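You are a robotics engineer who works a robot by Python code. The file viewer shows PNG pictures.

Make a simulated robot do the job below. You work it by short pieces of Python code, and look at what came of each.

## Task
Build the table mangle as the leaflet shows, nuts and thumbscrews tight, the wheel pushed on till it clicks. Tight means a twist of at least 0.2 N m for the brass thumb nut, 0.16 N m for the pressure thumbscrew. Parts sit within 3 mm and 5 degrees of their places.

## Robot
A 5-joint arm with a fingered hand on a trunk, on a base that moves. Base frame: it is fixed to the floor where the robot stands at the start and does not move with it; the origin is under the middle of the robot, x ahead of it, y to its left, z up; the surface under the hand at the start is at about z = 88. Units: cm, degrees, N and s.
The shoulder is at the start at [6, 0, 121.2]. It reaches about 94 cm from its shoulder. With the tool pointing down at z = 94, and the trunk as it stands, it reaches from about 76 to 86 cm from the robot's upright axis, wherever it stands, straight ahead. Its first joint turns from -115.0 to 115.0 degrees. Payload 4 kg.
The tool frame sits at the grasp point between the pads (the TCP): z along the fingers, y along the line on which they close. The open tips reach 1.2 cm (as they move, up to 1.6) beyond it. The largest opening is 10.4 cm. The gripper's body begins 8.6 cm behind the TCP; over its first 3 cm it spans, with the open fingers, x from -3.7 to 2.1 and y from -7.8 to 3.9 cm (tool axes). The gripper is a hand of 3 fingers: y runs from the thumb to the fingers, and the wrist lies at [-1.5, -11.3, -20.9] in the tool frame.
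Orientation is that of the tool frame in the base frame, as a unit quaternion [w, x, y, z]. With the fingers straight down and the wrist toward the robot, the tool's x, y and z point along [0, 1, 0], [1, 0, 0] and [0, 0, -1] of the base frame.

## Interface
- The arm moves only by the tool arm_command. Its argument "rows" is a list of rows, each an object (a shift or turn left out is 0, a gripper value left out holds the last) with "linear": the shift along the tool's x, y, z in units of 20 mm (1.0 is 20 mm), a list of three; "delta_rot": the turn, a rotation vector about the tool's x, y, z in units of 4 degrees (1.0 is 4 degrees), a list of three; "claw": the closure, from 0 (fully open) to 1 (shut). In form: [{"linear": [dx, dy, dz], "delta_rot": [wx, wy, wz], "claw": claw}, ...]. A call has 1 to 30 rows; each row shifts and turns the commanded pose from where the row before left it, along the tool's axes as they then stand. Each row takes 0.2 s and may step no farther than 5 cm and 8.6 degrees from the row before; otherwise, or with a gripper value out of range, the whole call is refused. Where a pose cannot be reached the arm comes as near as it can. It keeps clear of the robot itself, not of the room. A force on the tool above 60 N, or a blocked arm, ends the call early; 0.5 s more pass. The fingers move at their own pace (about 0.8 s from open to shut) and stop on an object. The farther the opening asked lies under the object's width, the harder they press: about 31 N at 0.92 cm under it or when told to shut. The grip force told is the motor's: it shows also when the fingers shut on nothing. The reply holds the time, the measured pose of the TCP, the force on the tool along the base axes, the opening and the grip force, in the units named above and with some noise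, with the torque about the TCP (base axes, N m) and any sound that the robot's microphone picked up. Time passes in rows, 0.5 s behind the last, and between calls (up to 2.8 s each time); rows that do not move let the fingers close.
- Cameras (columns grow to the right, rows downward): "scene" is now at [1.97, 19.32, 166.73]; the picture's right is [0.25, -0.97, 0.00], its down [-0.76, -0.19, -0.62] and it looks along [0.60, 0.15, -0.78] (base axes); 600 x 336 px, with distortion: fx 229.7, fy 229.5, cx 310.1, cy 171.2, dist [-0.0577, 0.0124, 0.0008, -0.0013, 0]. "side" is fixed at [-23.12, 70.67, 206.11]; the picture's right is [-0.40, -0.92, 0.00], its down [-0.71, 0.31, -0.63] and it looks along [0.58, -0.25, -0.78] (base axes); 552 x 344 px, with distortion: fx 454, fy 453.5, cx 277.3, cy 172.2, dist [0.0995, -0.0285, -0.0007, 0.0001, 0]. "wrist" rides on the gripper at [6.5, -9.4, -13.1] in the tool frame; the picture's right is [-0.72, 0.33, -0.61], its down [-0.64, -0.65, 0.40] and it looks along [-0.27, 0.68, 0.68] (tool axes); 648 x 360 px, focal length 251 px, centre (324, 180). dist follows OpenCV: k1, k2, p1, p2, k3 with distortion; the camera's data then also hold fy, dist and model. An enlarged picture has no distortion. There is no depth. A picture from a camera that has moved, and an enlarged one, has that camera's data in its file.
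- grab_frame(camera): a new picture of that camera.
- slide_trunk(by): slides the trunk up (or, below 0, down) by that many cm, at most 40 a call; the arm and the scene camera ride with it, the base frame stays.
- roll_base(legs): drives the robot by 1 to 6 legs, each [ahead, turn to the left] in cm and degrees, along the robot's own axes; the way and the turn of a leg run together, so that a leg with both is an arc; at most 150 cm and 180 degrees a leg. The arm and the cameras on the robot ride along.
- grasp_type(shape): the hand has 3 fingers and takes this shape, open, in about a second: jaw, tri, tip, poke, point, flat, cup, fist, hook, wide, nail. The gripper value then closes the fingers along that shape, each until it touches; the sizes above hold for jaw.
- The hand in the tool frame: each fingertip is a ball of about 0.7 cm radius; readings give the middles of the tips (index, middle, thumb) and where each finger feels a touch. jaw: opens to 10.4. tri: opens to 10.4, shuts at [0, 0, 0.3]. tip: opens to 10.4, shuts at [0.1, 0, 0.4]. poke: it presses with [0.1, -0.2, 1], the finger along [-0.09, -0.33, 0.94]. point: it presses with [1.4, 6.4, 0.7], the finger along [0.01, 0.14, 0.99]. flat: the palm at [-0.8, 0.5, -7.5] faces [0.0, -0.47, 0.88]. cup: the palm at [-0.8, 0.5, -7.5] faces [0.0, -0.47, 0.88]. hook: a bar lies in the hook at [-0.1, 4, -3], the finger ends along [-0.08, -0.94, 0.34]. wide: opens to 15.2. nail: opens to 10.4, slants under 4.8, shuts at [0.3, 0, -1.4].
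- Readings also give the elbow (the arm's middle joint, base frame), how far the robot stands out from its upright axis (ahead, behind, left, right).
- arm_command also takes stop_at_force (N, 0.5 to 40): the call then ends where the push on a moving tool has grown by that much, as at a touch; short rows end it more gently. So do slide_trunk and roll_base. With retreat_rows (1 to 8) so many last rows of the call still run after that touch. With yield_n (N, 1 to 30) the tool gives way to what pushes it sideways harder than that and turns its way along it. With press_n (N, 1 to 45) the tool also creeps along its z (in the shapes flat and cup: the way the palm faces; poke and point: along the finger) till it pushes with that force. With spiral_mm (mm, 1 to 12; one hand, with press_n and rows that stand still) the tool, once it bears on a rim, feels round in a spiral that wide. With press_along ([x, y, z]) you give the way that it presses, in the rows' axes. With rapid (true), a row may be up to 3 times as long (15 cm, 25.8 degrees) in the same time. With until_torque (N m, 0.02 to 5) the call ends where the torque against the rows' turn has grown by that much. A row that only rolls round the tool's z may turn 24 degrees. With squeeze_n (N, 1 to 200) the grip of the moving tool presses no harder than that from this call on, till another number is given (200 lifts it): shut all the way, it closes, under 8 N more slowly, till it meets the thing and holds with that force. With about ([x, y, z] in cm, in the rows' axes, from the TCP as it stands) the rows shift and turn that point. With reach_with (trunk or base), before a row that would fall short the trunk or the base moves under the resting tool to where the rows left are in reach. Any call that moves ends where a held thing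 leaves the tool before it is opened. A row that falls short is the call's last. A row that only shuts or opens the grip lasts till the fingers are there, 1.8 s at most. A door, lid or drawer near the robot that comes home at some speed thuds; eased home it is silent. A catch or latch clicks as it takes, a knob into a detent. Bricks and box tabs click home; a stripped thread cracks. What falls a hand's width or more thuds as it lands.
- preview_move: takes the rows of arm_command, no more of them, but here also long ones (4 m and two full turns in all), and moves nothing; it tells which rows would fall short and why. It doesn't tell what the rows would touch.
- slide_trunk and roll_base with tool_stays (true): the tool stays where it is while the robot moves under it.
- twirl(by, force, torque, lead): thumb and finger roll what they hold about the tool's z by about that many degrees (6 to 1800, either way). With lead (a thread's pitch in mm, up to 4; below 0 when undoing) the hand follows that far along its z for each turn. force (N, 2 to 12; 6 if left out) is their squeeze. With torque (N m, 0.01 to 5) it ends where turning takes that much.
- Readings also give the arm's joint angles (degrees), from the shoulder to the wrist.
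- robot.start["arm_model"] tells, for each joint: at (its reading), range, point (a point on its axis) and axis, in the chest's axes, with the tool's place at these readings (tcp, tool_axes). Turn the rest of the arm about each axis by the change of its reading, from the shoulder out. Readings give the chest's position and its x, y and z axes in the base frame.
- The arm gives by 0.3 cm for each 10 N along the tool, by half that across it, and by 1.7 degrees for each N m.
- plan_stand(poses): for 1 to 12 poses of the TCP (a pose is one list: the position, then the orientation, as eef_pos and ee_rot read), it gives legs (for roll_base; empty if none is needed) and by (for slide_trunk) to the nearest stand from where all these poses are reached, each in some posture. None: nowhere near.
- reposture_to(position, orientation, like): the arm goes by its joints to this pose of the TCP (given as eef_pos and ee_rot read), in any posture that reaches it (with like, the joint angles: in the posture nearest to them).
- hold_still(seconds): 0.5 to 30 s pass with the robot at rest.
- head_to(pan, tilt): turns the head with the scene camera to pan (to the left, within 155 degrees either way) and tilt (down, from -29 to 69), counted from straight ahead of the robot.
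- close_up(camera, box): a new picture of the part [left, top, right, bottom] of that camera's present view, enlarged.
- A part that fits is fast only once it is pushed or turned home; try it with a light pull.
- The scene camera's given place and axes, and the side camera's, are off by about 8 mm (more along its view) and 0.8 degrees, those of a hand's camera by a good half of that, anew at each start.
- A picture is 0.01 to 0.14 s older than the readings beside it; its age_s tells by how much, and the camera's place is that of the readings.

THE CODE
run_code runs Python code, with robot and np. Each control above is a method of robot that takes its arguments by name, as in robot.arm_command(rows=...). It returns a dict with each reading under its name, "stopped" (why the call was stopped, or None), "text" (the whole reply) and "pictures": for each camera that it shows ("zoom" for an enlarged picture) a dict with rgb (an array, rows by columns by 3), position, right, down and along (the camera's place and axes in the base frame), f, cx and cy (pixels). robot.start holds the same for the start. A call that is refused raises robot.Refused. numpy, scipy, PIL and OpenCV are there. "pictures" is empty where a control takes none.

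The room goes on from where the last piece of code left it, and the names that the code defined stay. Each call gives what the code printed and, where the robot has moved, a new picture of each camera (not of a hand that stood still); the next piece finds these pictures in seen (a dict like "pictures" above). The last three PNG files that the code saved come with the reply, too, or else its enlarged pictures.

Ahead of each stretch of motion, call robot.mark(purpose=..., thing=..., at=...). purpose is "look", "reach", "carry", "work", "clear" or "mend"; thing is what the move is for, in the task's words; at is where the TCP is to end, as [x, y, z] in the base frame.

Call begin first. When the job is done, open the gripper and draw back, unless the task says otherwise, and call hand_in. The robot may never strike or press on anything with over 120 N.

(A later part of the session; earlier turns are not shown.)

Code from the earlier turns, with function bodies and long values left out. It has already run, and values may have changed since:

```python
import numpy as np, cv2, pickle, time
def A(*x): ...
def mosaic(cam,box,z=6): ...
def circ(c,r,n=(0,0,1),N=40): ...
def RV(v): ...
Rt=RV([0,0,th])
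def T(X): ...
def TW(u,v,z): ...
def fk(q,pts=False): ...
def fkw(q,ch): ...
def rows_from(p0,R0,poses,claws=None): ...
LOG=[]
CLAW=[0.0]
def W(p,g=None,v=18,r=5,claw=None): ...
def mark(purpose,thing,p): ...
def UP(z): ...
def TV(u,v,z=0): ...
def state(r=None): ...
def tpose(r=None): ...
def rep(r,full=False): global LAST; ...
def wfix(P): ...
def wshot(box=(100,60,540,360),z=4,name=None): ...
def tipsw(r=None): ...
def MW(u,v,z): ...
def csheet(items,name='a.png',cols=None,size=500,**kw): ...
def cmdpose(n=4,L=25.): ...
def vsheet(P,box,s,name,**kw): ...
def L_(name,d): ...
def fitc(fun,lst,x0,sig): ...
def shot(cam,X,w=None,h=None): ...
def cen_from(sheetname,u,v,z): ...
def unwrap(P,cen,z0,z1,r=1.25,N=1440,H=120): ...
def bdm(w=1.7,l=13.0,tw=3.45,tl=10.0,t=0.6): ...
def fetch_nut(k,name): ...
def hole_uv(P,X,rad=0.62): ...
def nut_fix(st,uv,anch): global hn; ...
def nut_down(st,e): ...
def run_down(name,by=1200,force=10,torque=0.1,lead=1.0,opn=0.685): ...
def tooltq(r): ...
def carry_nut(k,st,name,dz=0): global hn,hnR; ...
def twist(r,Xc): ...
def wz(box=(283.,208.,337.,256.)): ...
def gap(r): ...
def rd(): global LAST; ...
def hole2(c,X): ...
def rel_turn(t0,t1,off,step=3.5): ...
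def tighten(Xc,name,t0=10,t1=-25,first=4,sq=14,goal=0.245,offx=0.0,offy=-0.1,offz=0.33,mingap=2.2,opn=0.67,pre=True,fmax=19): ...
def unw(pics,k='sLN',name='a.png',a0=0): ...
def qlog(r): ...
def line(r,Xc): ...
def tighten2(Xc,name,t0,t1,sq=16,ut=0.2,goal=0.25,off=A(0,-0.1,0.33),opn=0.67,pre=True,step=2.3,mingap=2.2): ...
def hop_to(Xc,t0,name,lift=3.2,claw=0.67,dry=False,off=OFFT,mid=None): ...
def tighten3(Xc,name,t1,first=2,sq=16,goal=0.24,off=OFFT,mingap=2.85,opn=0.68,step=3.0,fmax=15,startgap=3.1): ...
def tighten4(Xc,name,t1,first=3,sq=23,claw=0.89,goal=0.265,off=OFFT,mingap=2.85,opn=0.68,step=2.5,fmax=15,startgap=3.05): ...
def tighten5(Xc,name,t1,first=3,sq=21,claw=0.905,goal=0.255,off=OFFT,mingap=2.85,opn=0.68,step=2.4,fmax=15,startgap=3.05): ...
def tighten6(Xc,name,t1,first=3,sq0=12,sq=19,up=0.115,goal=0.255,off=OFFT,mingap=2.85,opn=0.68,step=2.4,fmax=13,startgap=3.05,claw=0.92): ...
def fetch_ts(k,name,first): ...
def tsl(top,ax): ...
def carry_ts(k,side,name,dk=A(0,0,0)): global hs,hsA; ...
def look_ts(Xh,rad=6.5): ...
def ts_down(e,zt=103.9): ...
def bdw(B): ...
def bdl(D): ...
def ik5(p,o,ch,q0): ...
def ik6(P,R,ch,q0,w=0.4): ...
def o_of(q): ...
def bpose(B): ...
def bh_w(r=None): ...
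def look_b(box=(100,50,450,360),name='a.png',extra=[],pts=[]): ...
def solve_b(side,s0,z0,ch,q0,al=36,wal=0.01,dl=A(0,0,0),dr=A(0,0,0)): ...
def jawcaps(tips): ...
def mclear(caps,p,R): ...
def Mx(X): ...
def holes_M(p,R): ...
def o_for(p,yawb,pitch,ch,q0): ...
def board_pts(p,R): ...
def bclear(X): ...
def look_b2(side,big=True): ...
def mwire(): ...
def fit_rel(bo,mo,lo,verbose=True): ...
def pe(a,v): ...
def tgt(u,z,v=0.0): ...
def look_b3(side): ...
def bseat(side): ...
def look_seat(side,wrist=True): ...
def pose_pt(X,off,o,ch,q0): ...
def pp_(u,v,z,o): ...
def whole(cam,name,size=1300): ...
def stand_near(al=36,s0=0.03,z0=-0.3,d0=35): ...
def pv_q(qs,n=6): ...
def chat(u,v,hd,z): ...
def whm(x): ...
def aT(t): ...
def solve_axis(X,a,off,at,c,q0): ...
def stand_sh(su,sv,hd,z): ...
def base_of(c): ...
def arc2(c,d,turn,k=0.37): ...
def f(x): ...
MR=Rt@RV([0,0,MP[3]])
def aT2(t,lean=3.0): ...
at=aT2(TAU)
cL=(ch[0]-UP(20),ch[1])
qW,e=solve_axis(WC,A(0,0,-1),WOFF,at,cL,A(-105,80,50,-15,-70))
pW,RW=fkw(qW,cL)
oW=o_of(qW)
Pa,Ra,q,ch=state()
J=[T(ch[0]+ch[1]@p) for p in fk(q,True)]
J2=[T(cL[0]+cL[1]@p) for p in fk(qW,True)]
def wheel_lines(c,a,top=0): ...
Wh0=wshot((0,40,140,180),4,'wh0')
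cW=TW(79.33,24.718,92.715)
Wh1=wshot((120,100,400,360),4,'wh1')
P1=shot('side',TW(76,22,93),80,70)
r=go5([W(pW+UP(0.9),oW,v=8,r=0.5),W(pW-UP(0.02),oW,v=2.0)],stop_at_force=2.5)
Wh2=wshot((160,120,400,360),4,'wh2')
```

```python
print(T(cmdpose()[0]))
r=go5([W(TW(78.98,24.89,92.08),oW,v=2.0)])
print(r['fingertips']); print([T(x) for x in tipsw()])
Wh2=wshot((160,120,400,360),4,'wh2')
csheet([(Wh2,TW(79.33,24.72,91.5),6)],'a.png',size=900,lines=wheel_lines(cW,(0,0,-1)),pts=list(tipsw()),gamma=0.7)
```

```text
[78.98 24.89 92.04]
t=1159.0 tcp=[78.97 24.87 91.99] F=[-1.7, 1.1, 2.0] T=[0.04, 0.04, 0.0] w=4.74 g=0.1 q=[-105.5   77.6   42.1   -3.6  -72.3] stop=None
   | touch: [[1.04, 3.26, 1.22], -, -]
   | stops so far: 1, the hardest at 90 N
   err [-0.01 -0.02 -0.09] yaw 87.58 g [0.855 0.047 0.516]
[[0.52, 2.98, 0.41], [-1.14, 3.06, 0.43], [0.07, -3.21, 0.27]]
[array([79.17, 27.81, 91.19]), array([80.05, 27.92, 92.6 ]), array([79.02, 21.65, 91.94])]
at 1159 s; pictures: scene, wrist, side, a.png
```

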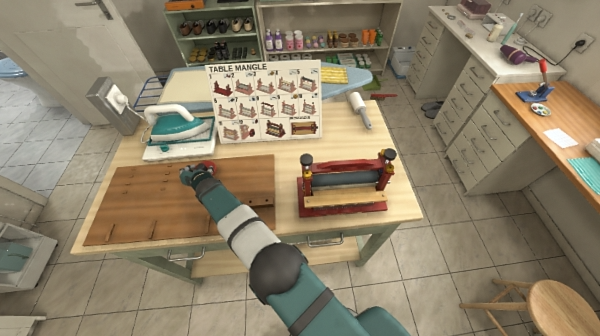

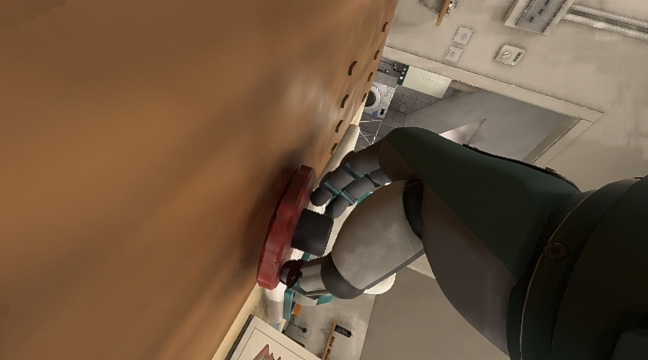

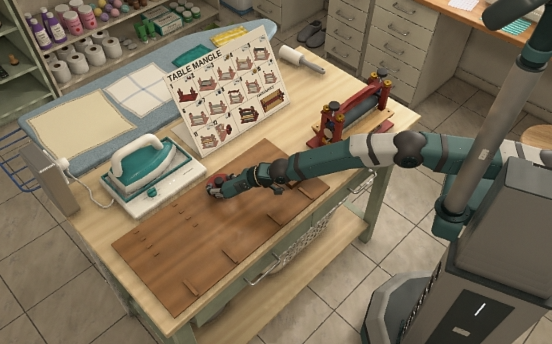

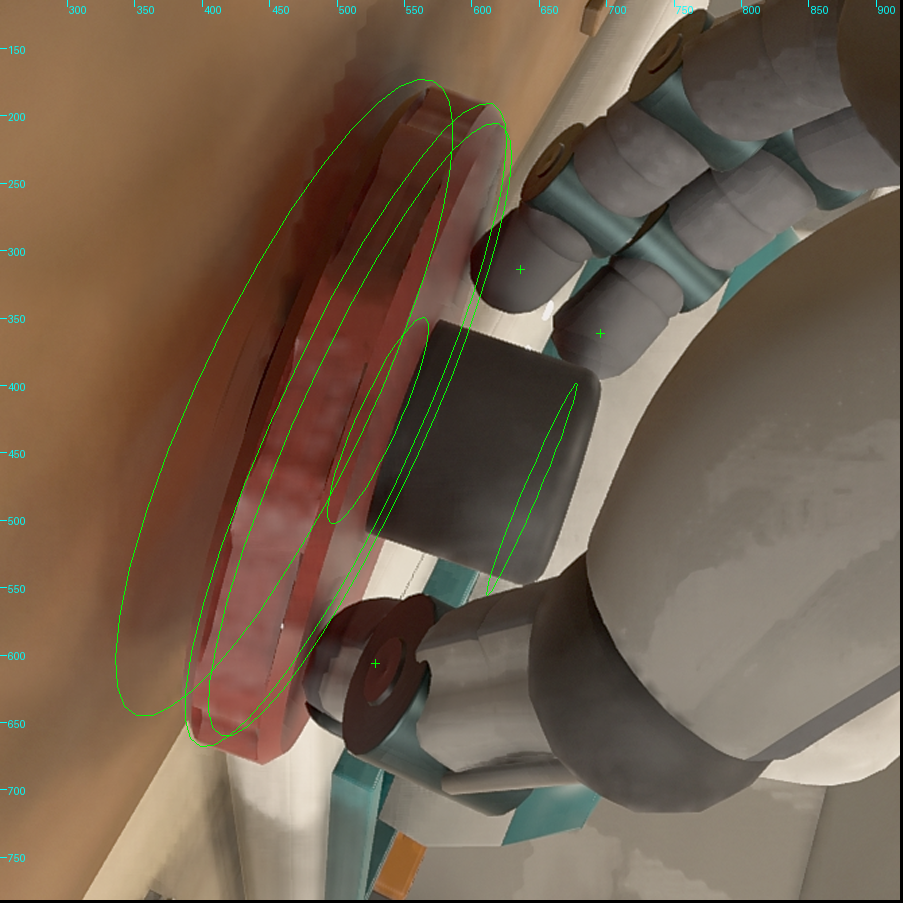

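```python
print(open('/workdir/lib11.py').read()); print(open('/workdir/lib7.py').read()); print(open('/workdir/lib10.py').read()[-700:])
Wz=mosaic('wrist',[245.,155.,353.,300.],z=6); Wz['r']=LOG[-1]; wfix(Wz)
vsheet(Wz,None,1.5,'a.png',gamma=0.6)
P1=shot('side',TW(79.3,24.7,91),60,50); csheet([(P1,TW(79.3,24.7,91),7)],'b.png',size=800,lines=wheel_lines(cW,(0,0,-1)),pts=list(tipsw()),gamma=0.7)
```

```text
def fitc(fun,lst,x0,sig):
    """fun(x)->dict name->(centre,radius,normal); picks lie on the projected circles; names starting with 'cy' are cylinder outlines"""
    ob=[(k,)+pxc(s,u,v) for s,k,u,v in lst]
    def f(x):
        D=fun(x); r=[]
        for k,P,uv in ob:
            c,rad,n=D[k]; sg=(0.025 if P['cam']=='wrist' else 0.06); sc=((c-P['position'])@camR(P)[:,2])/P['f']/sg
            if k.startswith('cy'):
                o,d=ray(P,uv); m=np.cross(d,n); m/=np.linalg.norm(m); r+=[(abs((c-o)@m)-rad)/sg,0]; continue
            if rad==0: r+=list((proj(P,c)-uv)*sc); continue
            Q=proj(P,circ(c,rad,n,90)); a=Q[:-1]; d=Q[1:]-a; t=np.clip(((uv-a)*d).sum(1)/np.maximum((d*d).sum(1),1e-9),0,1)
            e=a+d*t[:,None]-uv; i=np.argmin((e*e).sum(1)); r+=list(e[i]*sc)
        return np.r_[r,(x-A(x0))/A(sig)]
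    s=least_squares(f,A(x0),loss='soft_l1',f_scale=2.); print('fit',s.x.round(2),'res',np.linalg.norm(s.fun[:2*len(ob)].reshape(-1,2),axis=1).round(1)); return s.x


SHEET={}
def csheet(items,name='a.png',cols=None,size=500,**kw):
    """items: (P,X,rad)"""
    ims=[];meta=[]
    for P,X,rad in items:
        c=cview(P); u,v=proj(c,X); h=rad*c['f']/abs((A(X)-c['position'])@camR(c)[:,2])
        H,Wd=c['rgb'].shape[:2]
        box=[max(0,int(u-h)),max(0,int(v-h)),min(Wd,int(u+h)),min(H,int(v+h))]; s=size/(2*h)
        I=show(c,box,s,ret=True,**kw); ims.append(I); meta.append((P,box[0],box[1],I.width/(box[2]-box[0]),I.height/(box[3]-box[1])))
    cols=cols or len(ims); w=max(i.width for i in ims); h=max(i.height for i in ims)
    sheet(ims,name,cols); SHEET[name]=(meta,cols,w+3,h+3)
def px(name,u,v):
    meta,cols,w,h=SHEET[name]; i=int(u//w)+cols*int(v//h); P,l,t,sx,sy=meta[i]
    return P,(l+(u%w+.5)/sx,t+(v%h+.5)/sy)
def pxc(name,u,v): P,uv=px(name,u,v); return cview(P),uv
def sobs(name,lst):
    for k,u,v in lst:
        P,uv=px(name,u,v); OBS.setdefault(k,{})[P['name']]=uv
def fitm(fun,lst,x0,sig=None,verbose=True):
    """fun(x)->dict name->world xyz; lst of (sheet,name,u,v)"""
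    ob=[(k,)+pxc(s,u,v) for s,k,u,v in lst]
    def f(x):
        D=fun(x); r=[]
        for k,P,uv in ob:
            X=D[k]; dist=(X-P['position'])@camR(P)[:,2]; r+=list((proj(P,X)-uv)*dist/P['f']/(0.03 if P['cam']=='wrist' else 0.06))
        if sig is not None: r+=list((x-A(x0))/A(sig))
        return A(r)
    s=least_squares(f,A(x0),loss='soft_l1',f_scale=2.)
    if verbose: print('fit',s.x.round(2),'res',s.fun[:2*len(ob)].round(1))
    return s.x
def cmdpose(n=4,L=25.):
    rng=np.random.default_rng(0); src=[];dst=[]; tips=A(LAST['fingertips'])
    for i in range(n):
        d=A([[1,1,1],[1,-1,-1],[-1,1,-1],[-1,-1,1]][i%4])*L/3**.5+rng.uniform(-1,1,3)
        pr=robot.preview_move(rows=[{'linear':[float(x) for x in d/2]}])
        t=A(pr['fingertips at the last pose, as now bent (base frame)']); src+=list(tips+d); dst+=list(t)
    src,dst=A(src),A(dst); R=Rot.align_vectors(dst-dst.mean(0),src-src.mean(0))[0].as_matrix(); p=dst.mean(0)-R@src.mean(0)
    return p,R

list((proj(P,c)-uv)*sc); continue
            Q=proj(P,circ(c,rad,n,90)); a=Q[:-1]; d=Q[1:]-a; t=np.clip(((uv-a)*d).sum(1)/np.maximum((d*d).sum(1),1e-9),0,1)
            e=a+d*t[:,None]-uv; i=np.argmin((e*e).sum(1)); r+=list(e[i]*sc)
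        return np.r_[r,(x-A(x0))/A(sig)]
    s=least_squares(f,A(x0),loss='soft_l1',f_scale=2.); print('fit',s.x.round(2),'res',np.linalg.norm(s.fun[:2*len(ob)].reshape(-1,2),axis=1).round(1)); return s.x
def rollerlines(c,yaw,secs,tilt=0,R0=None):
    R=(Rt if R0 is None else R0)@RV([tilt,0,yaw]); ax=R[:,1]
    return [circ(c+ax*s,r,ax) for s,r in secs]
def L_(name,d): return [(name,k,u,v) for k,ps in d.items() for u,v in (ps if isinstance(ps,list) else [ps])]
at 1159 s; pictures: a.png, b.png
```

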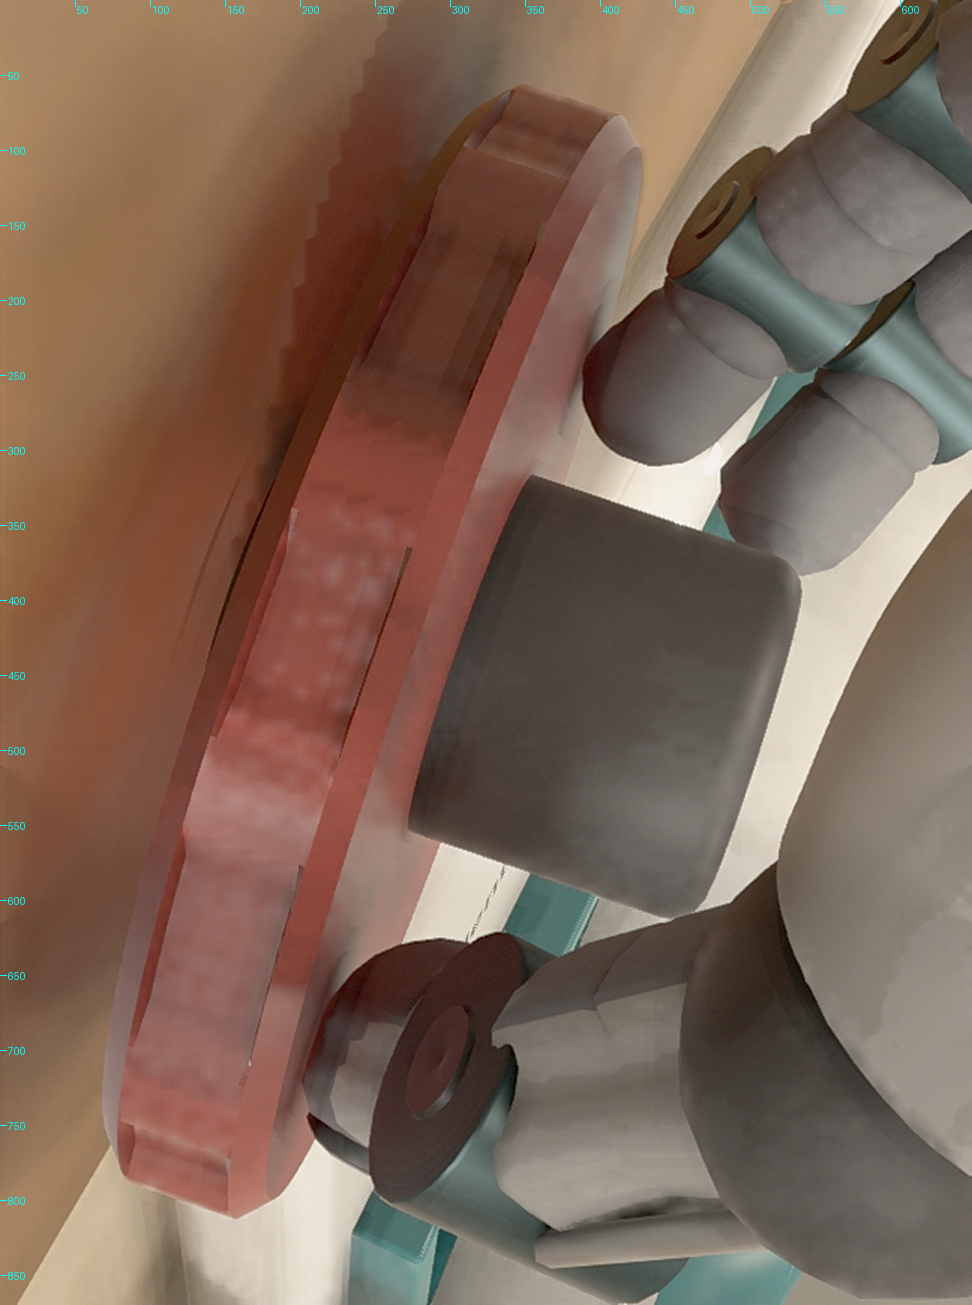

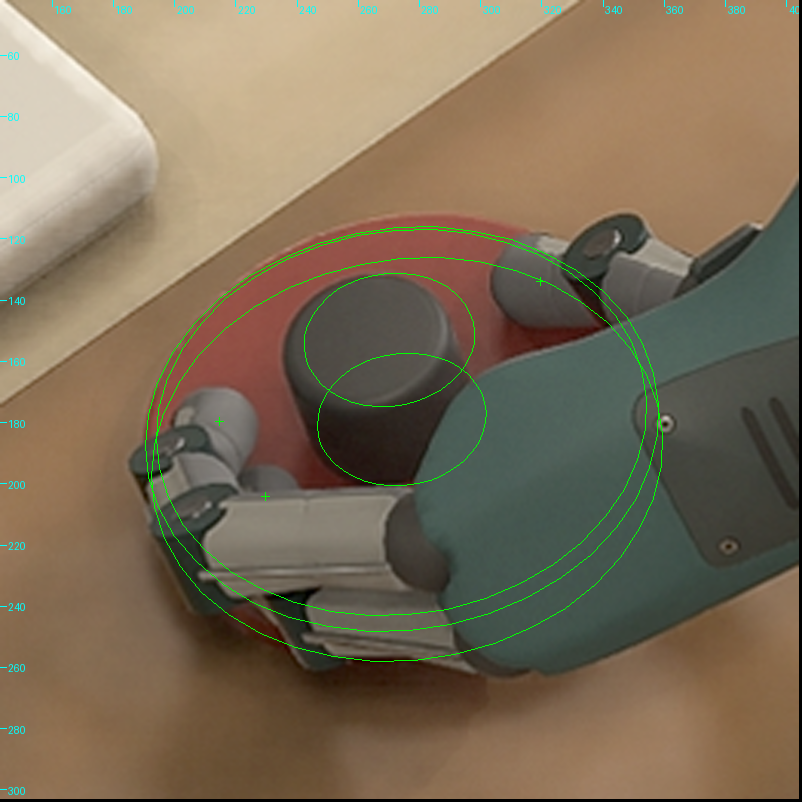

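```python
def wheel_model(c,a):
    return {'cyh':(c,1.477,a),'hb':(c+a*2.25,1.477,a),'ht':(c+a*0.03,1.3,a),'df':(c+a*2.25,4.29,a),'rt':(c+a*2.42,4.497,a),'rb':(c+a*3.3,4.497,a)}
def wpose(x,c0,a0): return c0+Rt@x[:3],RV(Rt@A(x[3],x[4],x[5]))@a0
pk=L_('a.png',{'cyh':[(560,484),(700,534),(750,552),(420,834),(520,870),(640,910)],'hb':[(533,475),(490,570),(450,680),(410,830)],'df':[(640,150),(420,620),(350,830),(305,1000),(272,1195)],'rt':[(622,117),(567,178),(470,405),(410,550),(338,762),(300,865),(245,1075),(235,1217)],'rb':[(515,86),(440,182),(300,500),(215,737),(130,1045),(125,1178)]})
pk+=L_('b.png',{'df':[(330,225),(430,214),(250,265)],'cyh':[(286,380),(303,440)]})
x=fitc(lambda x:wheel_model(*wpose(x,cW,A(0,0,-1.))),pk,np.zeros(6),(1,1,1,15,15,1))
c1,a1=wpose(x,cW,A(0,0,-1.)); print(T(c1),(Rt.T@a1).round(3),'tilt',np.degrees(np.arccos(-a1[2])))
for t in tipsw(): d=t-c1; print('axial',round(d@a1,2),'radial',round(np.linalg.norm(d-(d@a1)*a1),2))
Pa,Ra=tpose(); d=Pa+Ra@A(1.04,3.26,1.22)-c1; print('touch axial',d@a1)
print('rim low',(c1+a1*3.3)[2]-4.497*np.sqrt(1-a1[2]**2))
vsheet(Wz,None,1.,'c.png',gamma=0.6,lines=wheel_lines(c1,a1))
```

```text
fit [ 0.24  0.44  0.29 -6.66  1.71  0.  ] res [0.8 0.2 0.5 0.5 1.  0.6 1.  0.9 0.9 0.6 0.3 0.8 0.5 1.  0.4 0.8 2.7 0.5 1.5 0.8 2.4 1.7 0.4 0.1 1.7 4.6 4.8 3.4 0.1 0.4 1.3 0.5 0.4 1.1]
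[79.57 25.15 93.01] [-0.03  -0.116 -0.993] tilt 6.872358893552388
axial 1.5 radial 2.87
axial 0.07 radial 2.84
axial 1.48 radial 3.39
touch axial 2.3352875708580636
rim low 89.19308208963571
at 1159 s; pictures: c.png
```

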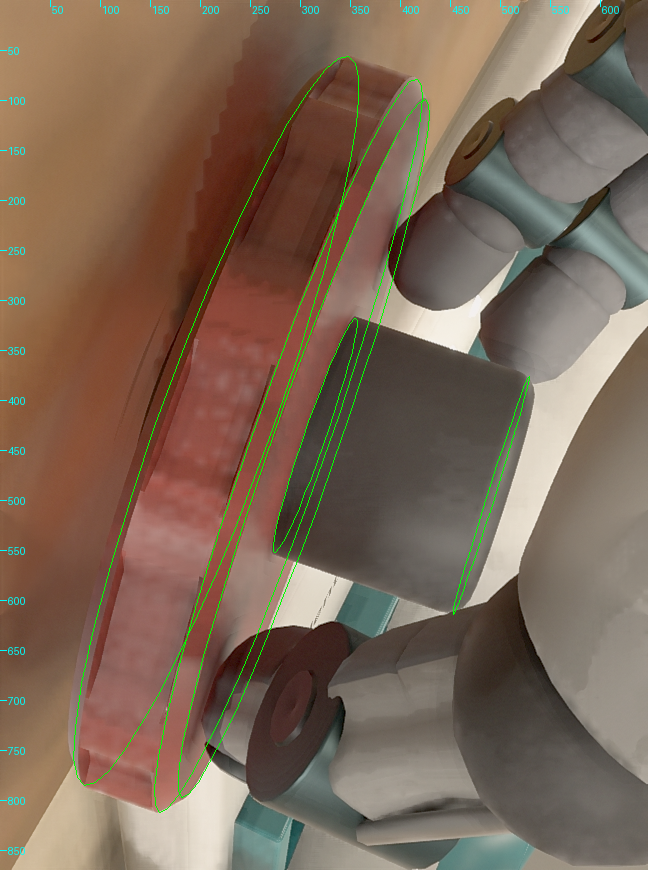

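```python
P0,R0=cmdpose()
rows=rows_from(P0,R0,[(P0+UP(0.17),R0),(P0+UP(0.17),R0),(P0+UP(0.17),R0),(P0+UP(0.17),R0)],[0.55,0.59,0.63,0.665])
r=rep(robot.arm_command(rows=rows,squeeze_n=20)); CLAW[0]=0.665
print(r['fingertips']); print([T(x) for x in tipsw()])
Wz=mosaic('wrist',[245.,155.,353.,300.],z=6); Wz['r']=LOG[-1]; wfix(Wz)
vsheet(Wz,None,1.3,'a.png',gamma=0.6,lines=wheel_lines(cW,(0,0,-1)),pts=list(tipsw()))
P1=shot('side',TW(79.3,24.7,91),60,50); csheet([(P1,TW(79.3,24.7,91),7)],'b.png',size=700,lines=wheel_lines(cW,(0,0,-1)),pts=list(tipsw()),gamma=0.7)
```

```text
t=1160.4 tcp=[78.93 24.83 92.18] F=[-0.34, -0.04, 0.6] T=[0.04, 0.03, 0.03] w=3.55 g=0.2 q=[-105.5   77.2   42.6   -3.7  -72.4] stop=None
   | touch: [[0.84, 2.6, 1.23], -, -]
   | stops so far: 1, the hardest at 90 N
[[0.62, 2.46, 0.43], [-1.07, 2.5, 0.39], [0.03, -2.61, 0.23]]
[array([79.08, 27.24, 91.31]), array([79.92, 27.32, 92.77]), array([79.  , 22.21, 92.16])]
at 1160 s; pictures: scene, wrist, side, a.png, b.png
```

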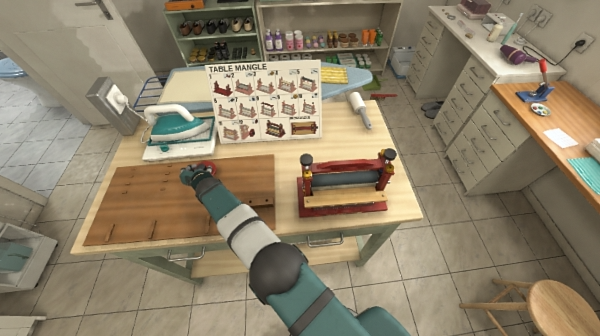

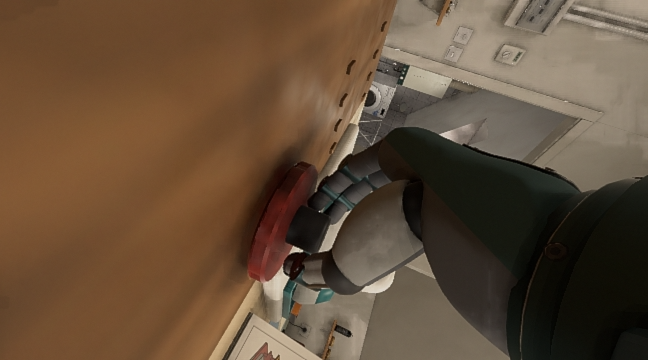

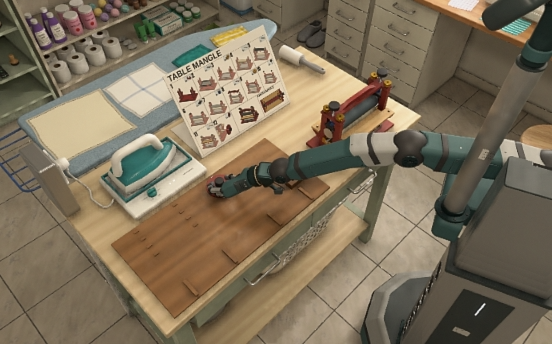

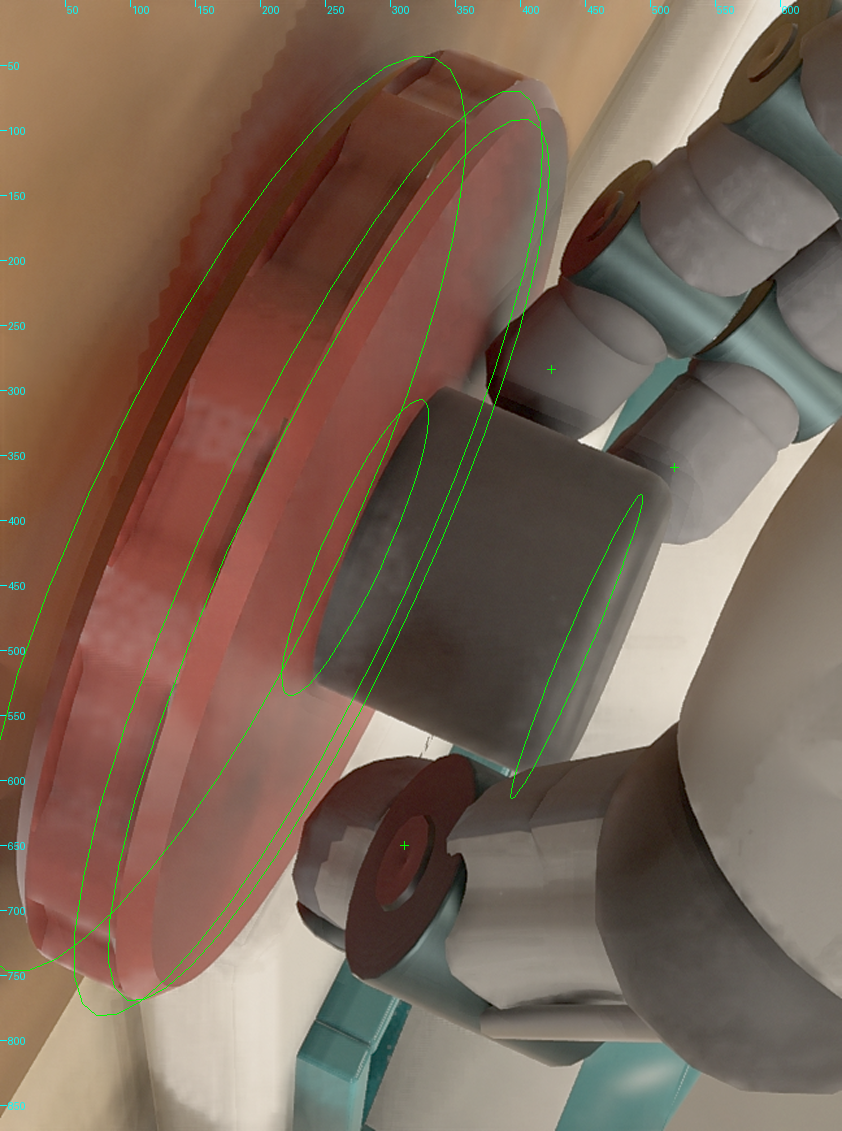

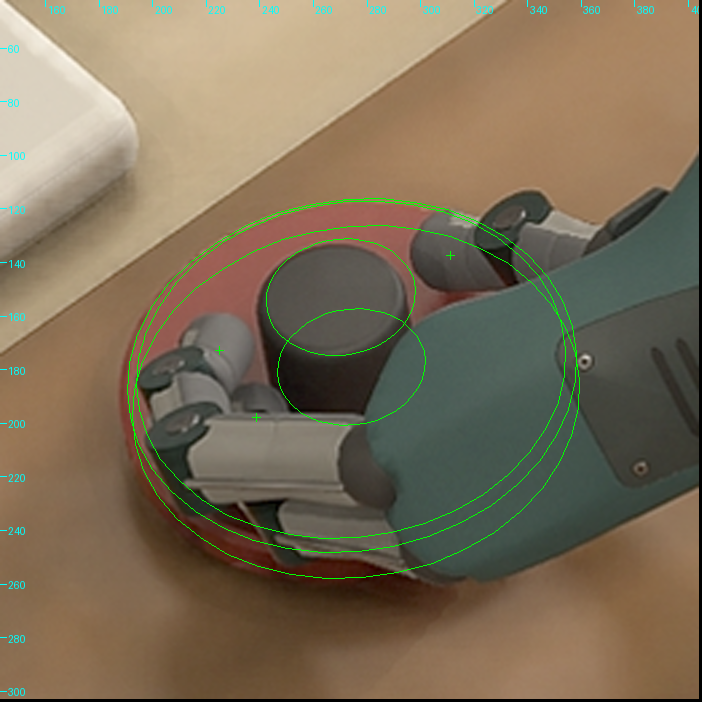

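```python
pk=L_('a.png',{'cyh':[(470,398),(560,432),(635,462),(330,690),(420,732),(490,765)],'hb':[(437,388),(385,450),(335,580),(315,680)],'df':[(530,112),(480,160),(400,290),(270,530),(195,740),(153,950),(170,987),(290,870)],'rt':[(530,80),(430,178),(330,325),(285,420),(215,580),(165,715),(118,960),(135,999)],'rb':[(445,50),(385,92),(345,128),(185,385),(112,570),(80,650),(32,930)]})
pk+=L_('b.png',{'df':[(300,208),(380,202),(230,232),(165,285),(128,360)],'cyh':[(258,320),(270,385)]})
x=fitc(lambda x:wheel_model(*wpose(x,cW,A(0,0,-1.))),pk,np.zeros(6),(1,1,1,15,15,1))
c1,a1=wpose(x,cW,A(0,0,-1.)); print(T(c1),(Rt.T@a1).round(3),'tilt',np.degrees(np.arccos(-a1[2])))
for t in tipsw(): d=t-c1; print('axial',round(d@a1,2),'radial',round(np.linalg.norm(d-(d@a1)*a1),2),(Rt.T@(d-(d@a1)*a1)).round(2))
Pa,Ra=tpose(); d=Pa+Ra@A(0.84,2.6,1.23)-c1; print('touch axial',d@a1)
vsheet(Wz,None,1.,'c.png',gamma=0.6,lines=wheel_lines(c1,a1))
```

```text
fit [ 0.03  0.28  0.17 -0.86 -0.02 -0.  ] res [0.  1.1 1.5 0.7 1.4 2.  1.6 3.4 0.5 0.6 0.6 0.1 2.2 1.4 0.2 0.2 0.1 0.7 0.7 0.2 3.5 2.3 2.  2.  0.5 0.4 1.  3.6 1.9 2.2 5.4 4.3 2.7 0.7 0.5 0.1 0.4
 0.3 0.9 0.8]
[79.36 25.   92.89] [ 0.    -0.015 -1.   ] tilt 0.8633225832303468
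axial 1.55 radial 2.28 [-0.28  2.27 -0.03]
axial 0.08 radial 2.39 [ 0.56  2.32 -0.03]
axial 0.77 radial 2.81 [-0.36 -2.78  0.04]
touch axial 2.1516859364408063
at 1160 s; pictures: c.png
```

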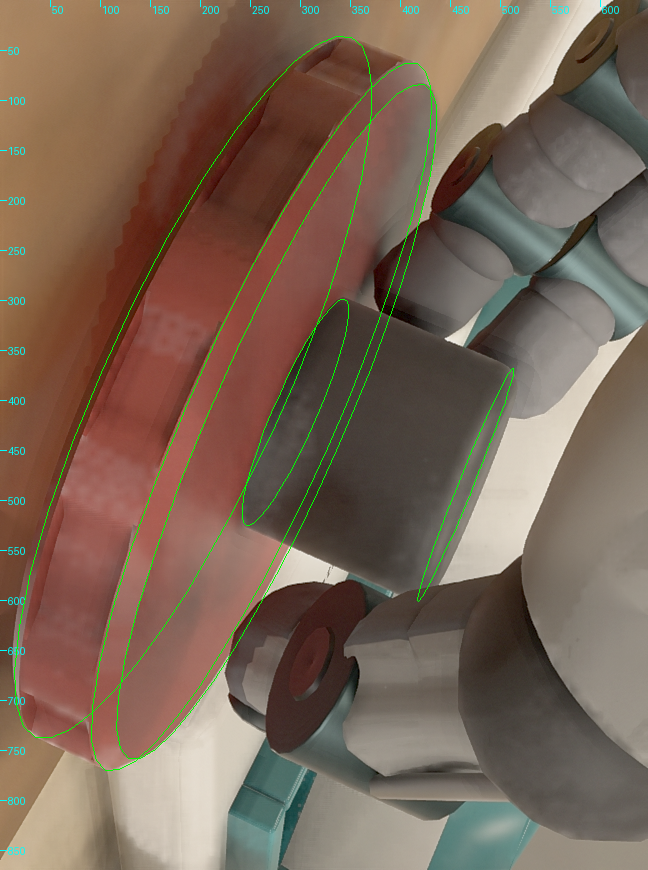

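```python
P0,R0=cmdpose(); d=TV(0,0.12,-0.04)
rows=rows_from(P0,R0,[(P0+d,R0)]*4,[0.70,0.85,1,1])
r=rep(robot.arm_command(rows=rows,squeeze_n=20)); CLAW[0]=1
print(r['fingertips']); print([T(x) for x in tipsw()])
Wz=mosaic('wrist',[245.,155.,353.,300.],z=6); Wz['r']=LOG[-1]; wfix(Wz)
vsheet(Wz,None,1.3,'a.png',gamma=0.6,lines=wheel_lines(c1,a1),pts=list(tipsw()))
P1=shot('side',TW(79.3,24.7,91),60,50); csheet([(P1,TW(79.3,24.7,91),7)],'b.png',size=700,lines=wheel_lines(c1,a1),pts=list(tipsw()),gamma=0.7)
```

```text
t=1161.9 tcp=[79.   24.89 92.16] F=[0.26, 0.13, 0.35] T=[0.02, 0.03, -0.02] w=2.72 g=18.5 q=[-105.5   77.5   42.    -3.4  -72.3] stop=None
   | touch: [[0.55, 1.61, 0.52], [-1.06, 1.5, 0.19], [-0.06, -1.37, 0.29]]
   | stops so far: 1, the hardest at 90 N
[[0.65, 1.92, 0.39], [-1.12, 1.85, 0.27], [-0.06, -1.94, 0.22]]
[array([79.07, 26.77, 91.31]), array([79.89, 26.74, 92.89]), array([79.13, 22.94, 92.19])]
at 1162 s; pictures: scene, wrist, side, a.png, b.png
```

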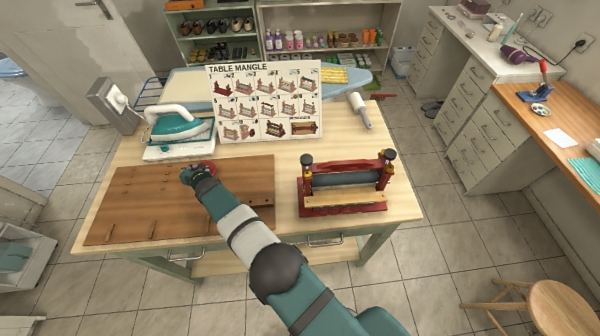

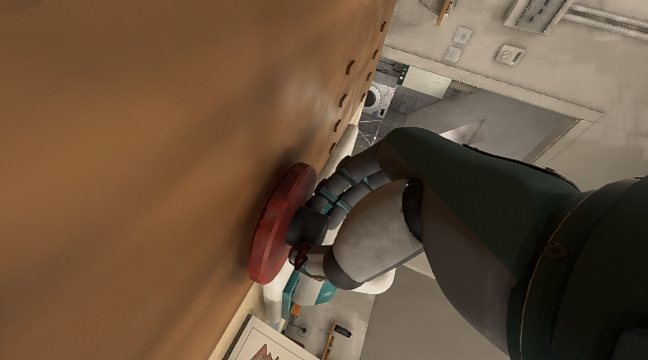

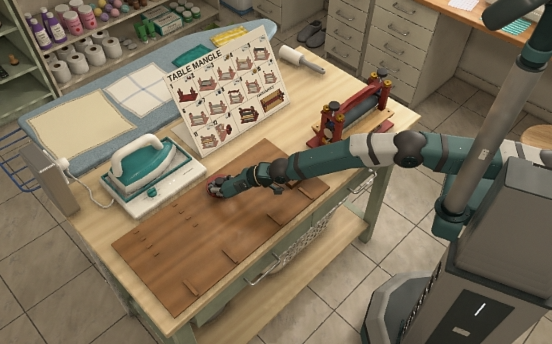

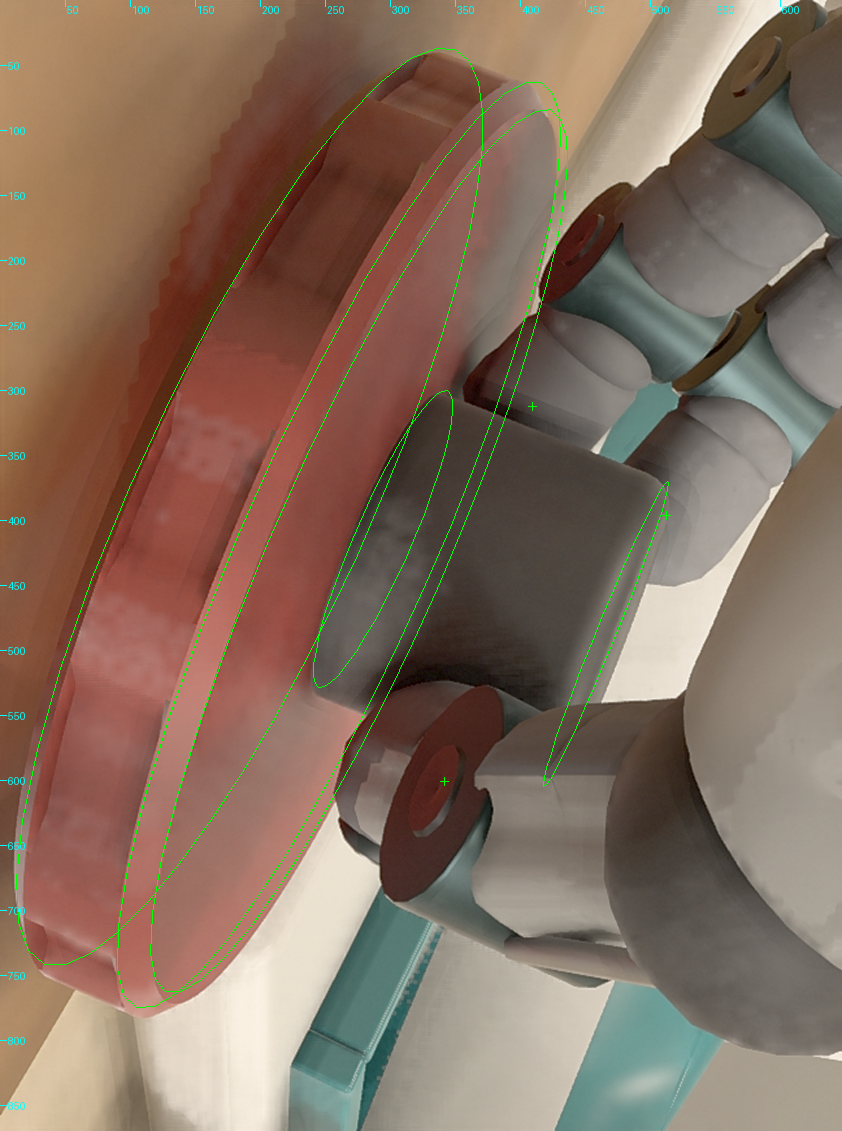

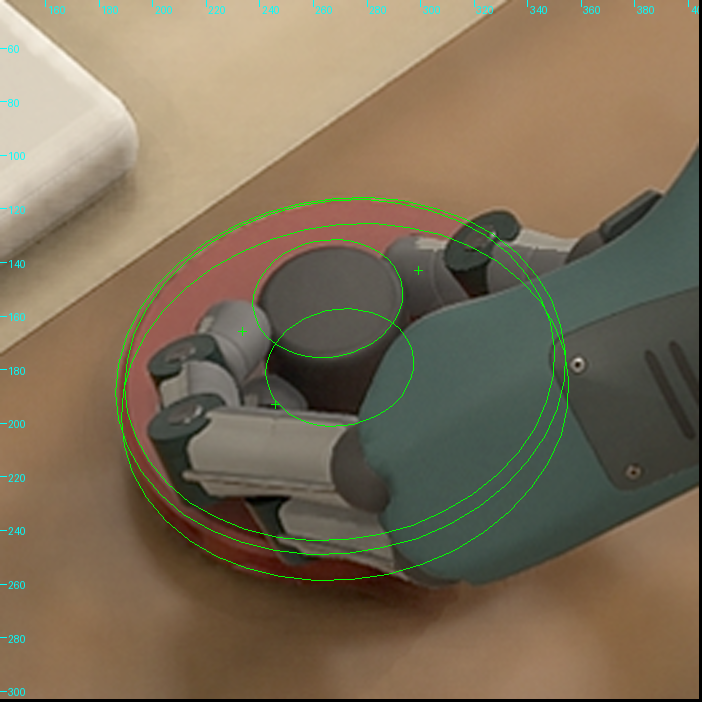

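```python
Pa,Ra,q,ch=state()
pk=L_('a.png',{'cyh':[(480,410),(560,443),(635,474),(330,700),(360,712)],'hb':[(443,395),(388,460),(338,580),(315,692)],'df':[(515,110),(470,155),(395,280),(268,530),(192,740),(150,950),(170,1005),(290,880)],'rt':[(512,80),(422,165),(325,318),(280,420),(213,580),(165,715),(120,980),(140,1016)],'rb':[(432,52),(378,98),(330,135),(178,392),(110,580),(75,670),(30,950)]})
pk+=L_('b.png',{'df':[(300,208),(380,202),(230,235),(170,285),(130,360)],'cyh':[(270,385)]})
x=fitc(lambda x:wheel_model(*wpose(x,cW,A(0,0,-1.))),pk,np.zeros(6),(1,1,1,15,15,1))
c1,a1=wpose(x,cW,A(0,0,-1.)); print(T(c1),(Rt.T@a1).round(3),'tilt',np.degrees(np.arccos(-a1[2])))
hc,ha=Ra.T@(c1-Pa),Ra.T@a1; print('in hand',hc.round(2),ha.round(3),at.round(3))
for z in (121,126,131,135):
  for su,sv,hd in [(20.5,-71,-76),(18,-71,-76),(20.5,-66,-76),(20.5,-76,-76),(16,-66,-76)]:
    c=stand_sh(su,sv,hd,z); out=[]
    q1,e=solve_axis(MW(0,-18.2,94.5),MR@A(0,1,0),hc,ha,c,A(-103,70,120,-80,60))
    p,R=fkw(q1,c); J=[T(c[0]+c[1]@pp) for pp in fk(q1,True)]
    print(z,(su,sv,hd),q1.round(0),round(e,2),'elb',J[2].round(0),'wr',J[3].round(0),'cam',T(p+R@A(6.5,-9.4,-13.1)).round(0),'y',(MR.T@R[:,1]).round(2))
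```

```text
fit [ 0.01  0.26  0.16 -1.8  -0.6   0.  ] res [0.2 0.8 1.4 0.5 0.3 0.2 0.4 1.3 0.1 2.1 1.1 1.4 0.9 0.9 0.8 1.1 0.2 1.5 2.3 3.9 2.  1.7 1.8 0.  0.9 0.7 6.1 2.1 3.1 7.2 5.6 2.1 1.7 1.8 1.5 1.5 0.2
 0. ]
[79.34 24.98 92.87] [ 0.011 -0.031 -0.999] tilt 1.8966709445346683
in hand [-0.79  0.07 -0.08] [0.85  0.016 0.526] [0.856 0.052 0.514]
121 (20.5, -71, -76) [-106.   43.  129.  -50.   37.] 0.0 elb [ 43. -58. 143.] wr [ 50. -54. 109.] cam [ 53. -43. 107.] y [0.98 0.02 0.22]
121 (18, -71, -76) [-105.   45.  126.  -52.   35.] 0.0 elb [ 41. -58. 142.] wr [ 50. -54. 108.] cam [ 52. -43. 106.] y [0.96 0.02 0.29]
121 (20.5, -66, -76) [-101.   54.  134.  -85.   26.] 0.0 elb [ 47. -53. 138.] wr [ 46. -54. 102.] cam [ 49. -43. 101.] y [0.82 0.02 0.57]
121 (20.5, -76, -76) [-110.   41.  121.  -31.   44.] 0.0 elb [ 41. -62. 144.] wr [ 53. -54. 111.] cam [ 55. -43. 109.] y [1.   0.02 0.04]
121 (16, -66, -76) [-100.   65.  123. -101.   18.] 0.31 elb [ 46. -53. 132.] wr [ 44. -53.  96.] cam [ 48. -43.  96.] y [0.61 0.01 0.79]
126 (20.5, -71, -76) [-106.   52.  125.  -55.   37.] 0.0 elb [ 46. -57. 144.] wr [ 50. -54. 109.] cam [ 53. -43. 107.] y [0.98 0.02 0.22]
126 (18, -71, -76) [-105.   54.  122.  -57.   35.] 0.0 elb [ 44. -57. 143.] wr [ 50. -54. 108.] cam [ 52. -43. 106.] y [0.96 0.02 0.29]
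126 (20.5, -66, -76) [-101.   63.  128.  -89.   26.] 0.0 elb [ 49. -52. 138.] wr [ 46. -54. 102.] cam [ 49. -43. 101.] y [0.82 0.02 0.57]
126 (20.5, -76, -76) [-110.   50.  118.  -37.   44.] 0.0 elb [ 44. -60. 145.] wr [ 53. -54. 111.] cam [ 55. -43. 109.] y [1.   0.02 0.04]
126 (16, -66, -76) [-100.   74.  116. -103.   18.] 0.31 elb [ 47. -52. 132.] wr [ 44. -53.  96.] cam [ 48. -43.  96.] y [0.61 0.01 0.79]
131 (20.5, -71, -76) [-106.   61.  120.  -59.   37.] 0.0 elb [ 48. -55. 144.] wr [ 50. -54. 109.] cam [ 53. -43. 107.] y [0.98 0.02 0.22]
131 (18, -71, -76) [-105.   63.  117.  -61.   35.] 0.0 elb [ 46. -56. 143.] wr [ 50. -54. 108.] cam [ 52. -43. 106.] y [0.96 0.02 0.29]
131 (20.5, -66, -76) [-101.   72.  122.  -91.   26.] 0.0 elb [ 51. -52. 138.] wr [ 46. -54. 102.] cam [ 49. -43. 101.] y [0.82 0.02 0.57]
131 (20.5, -76, -76) [-110.   58.  114.  -41.   44.] 0.0 elb [ 46. -59. 146.] wr [ 53. -54. 111.] cam [ 55. -43. 109.] y [1.   0.02 0.04]
131 (16, -66, -76) [-100.   82.  108. -104.   18.] 0.31 elb [ 47. -52. 132.] wr [ 44. -53.  96.] cam [ 48. -43.  96.] y [0.61 0.01 0.79]
135 (20.5, -71, -76) [-106.   67.  116.  -61.   37.] 0.0 elb [ 49. -55. 145.] wr [ 50. -54. 109.] cam [ 53. -43. 107.] y [0.98 0.02 0.22]
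135 (18, -71, -76) [-105.   69.  112.  -63.   35.] 0.0 elb [ 47. -55. 143.] wr [ 50. -54. 108.] cam [ 52. -43. 106.] y [0.96 0.02 0.29]
135 (20.5, -66, -76) [-101.   79.  116.  -92.   26.] 0.0 elb [ 51. -51. 138.] wr [ 46. -54. 102.] cam [ 49. -43. 101.] y [0.82 0.02 0.57]
135 (20.5, -76, -76) [-110.   64.  110.  -43.   44.] 0.0 elb [ 47. -58. 146.] wr [ 53. -54. 111.] cam [ 55. -43. 109.] y [1.   0.02 0.04]
135 (16, -66, -76) [-100.   89.  101. -104.   18.] 0.31 elb [ 47. -52. 132.] wr [ 44. -53.  96.] cam [ 48. -43.  96.] y [0.61 0.01 0.79]
at 1162 s; pictures: none, as the robot has not moved
```

```python
mark('carry','the wheel',MW(0,-20,94.5))
r=rep(robot.slide_trunk(by=18))
print(r['fingertips'],base_of(state()[3]))
Pa,Ra=tpose()
Wz=mosaic('wrist',[245.,155.,353.,300.],z=6); Wz['r']=LOG[-1]; wfix(Wz)
vsheet(Wz,None,1.3,'a.png',gamma=0.6,lines=wheel_lines(Pa+Ra@hc,Ra@ha),pts=list(tipsw()))
P1=shot('side',Pa,70,60); csheet([(P1,Pa,8)],'b.png',size=700,lines=wheel_lines(Pa+Ra@hc,Ra@ha),pts=list(tipsw()),gamma=0.7)
```

```text
t=1164.6 tcp=[ 78.97  24.87 110.28] F=[-0.1, 1.1, -1.6] T=[-0.02, -0.03, 0.01] w=2.45 g=20.3 q=[-105.5   77.2   42.3   -3.3  -72.3] stop=None
   | touch: [[0.57, 1.45, 0.45], [-0.99, 1.37, 0.18], [-0.01, -1.38, 0.28]]
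   | stops so far: 1, the hardest at 90 N
[[0.65, 1.86, 0.4], [-1.12, 1.85, 0.27], [0.04, -1.89, 0.22]] (array([  6.61, -20.58, 133.29]), np.float64(-67.529386718746))
at 1165 s; pictures: scene, wrist, side, a.png, b.png
```

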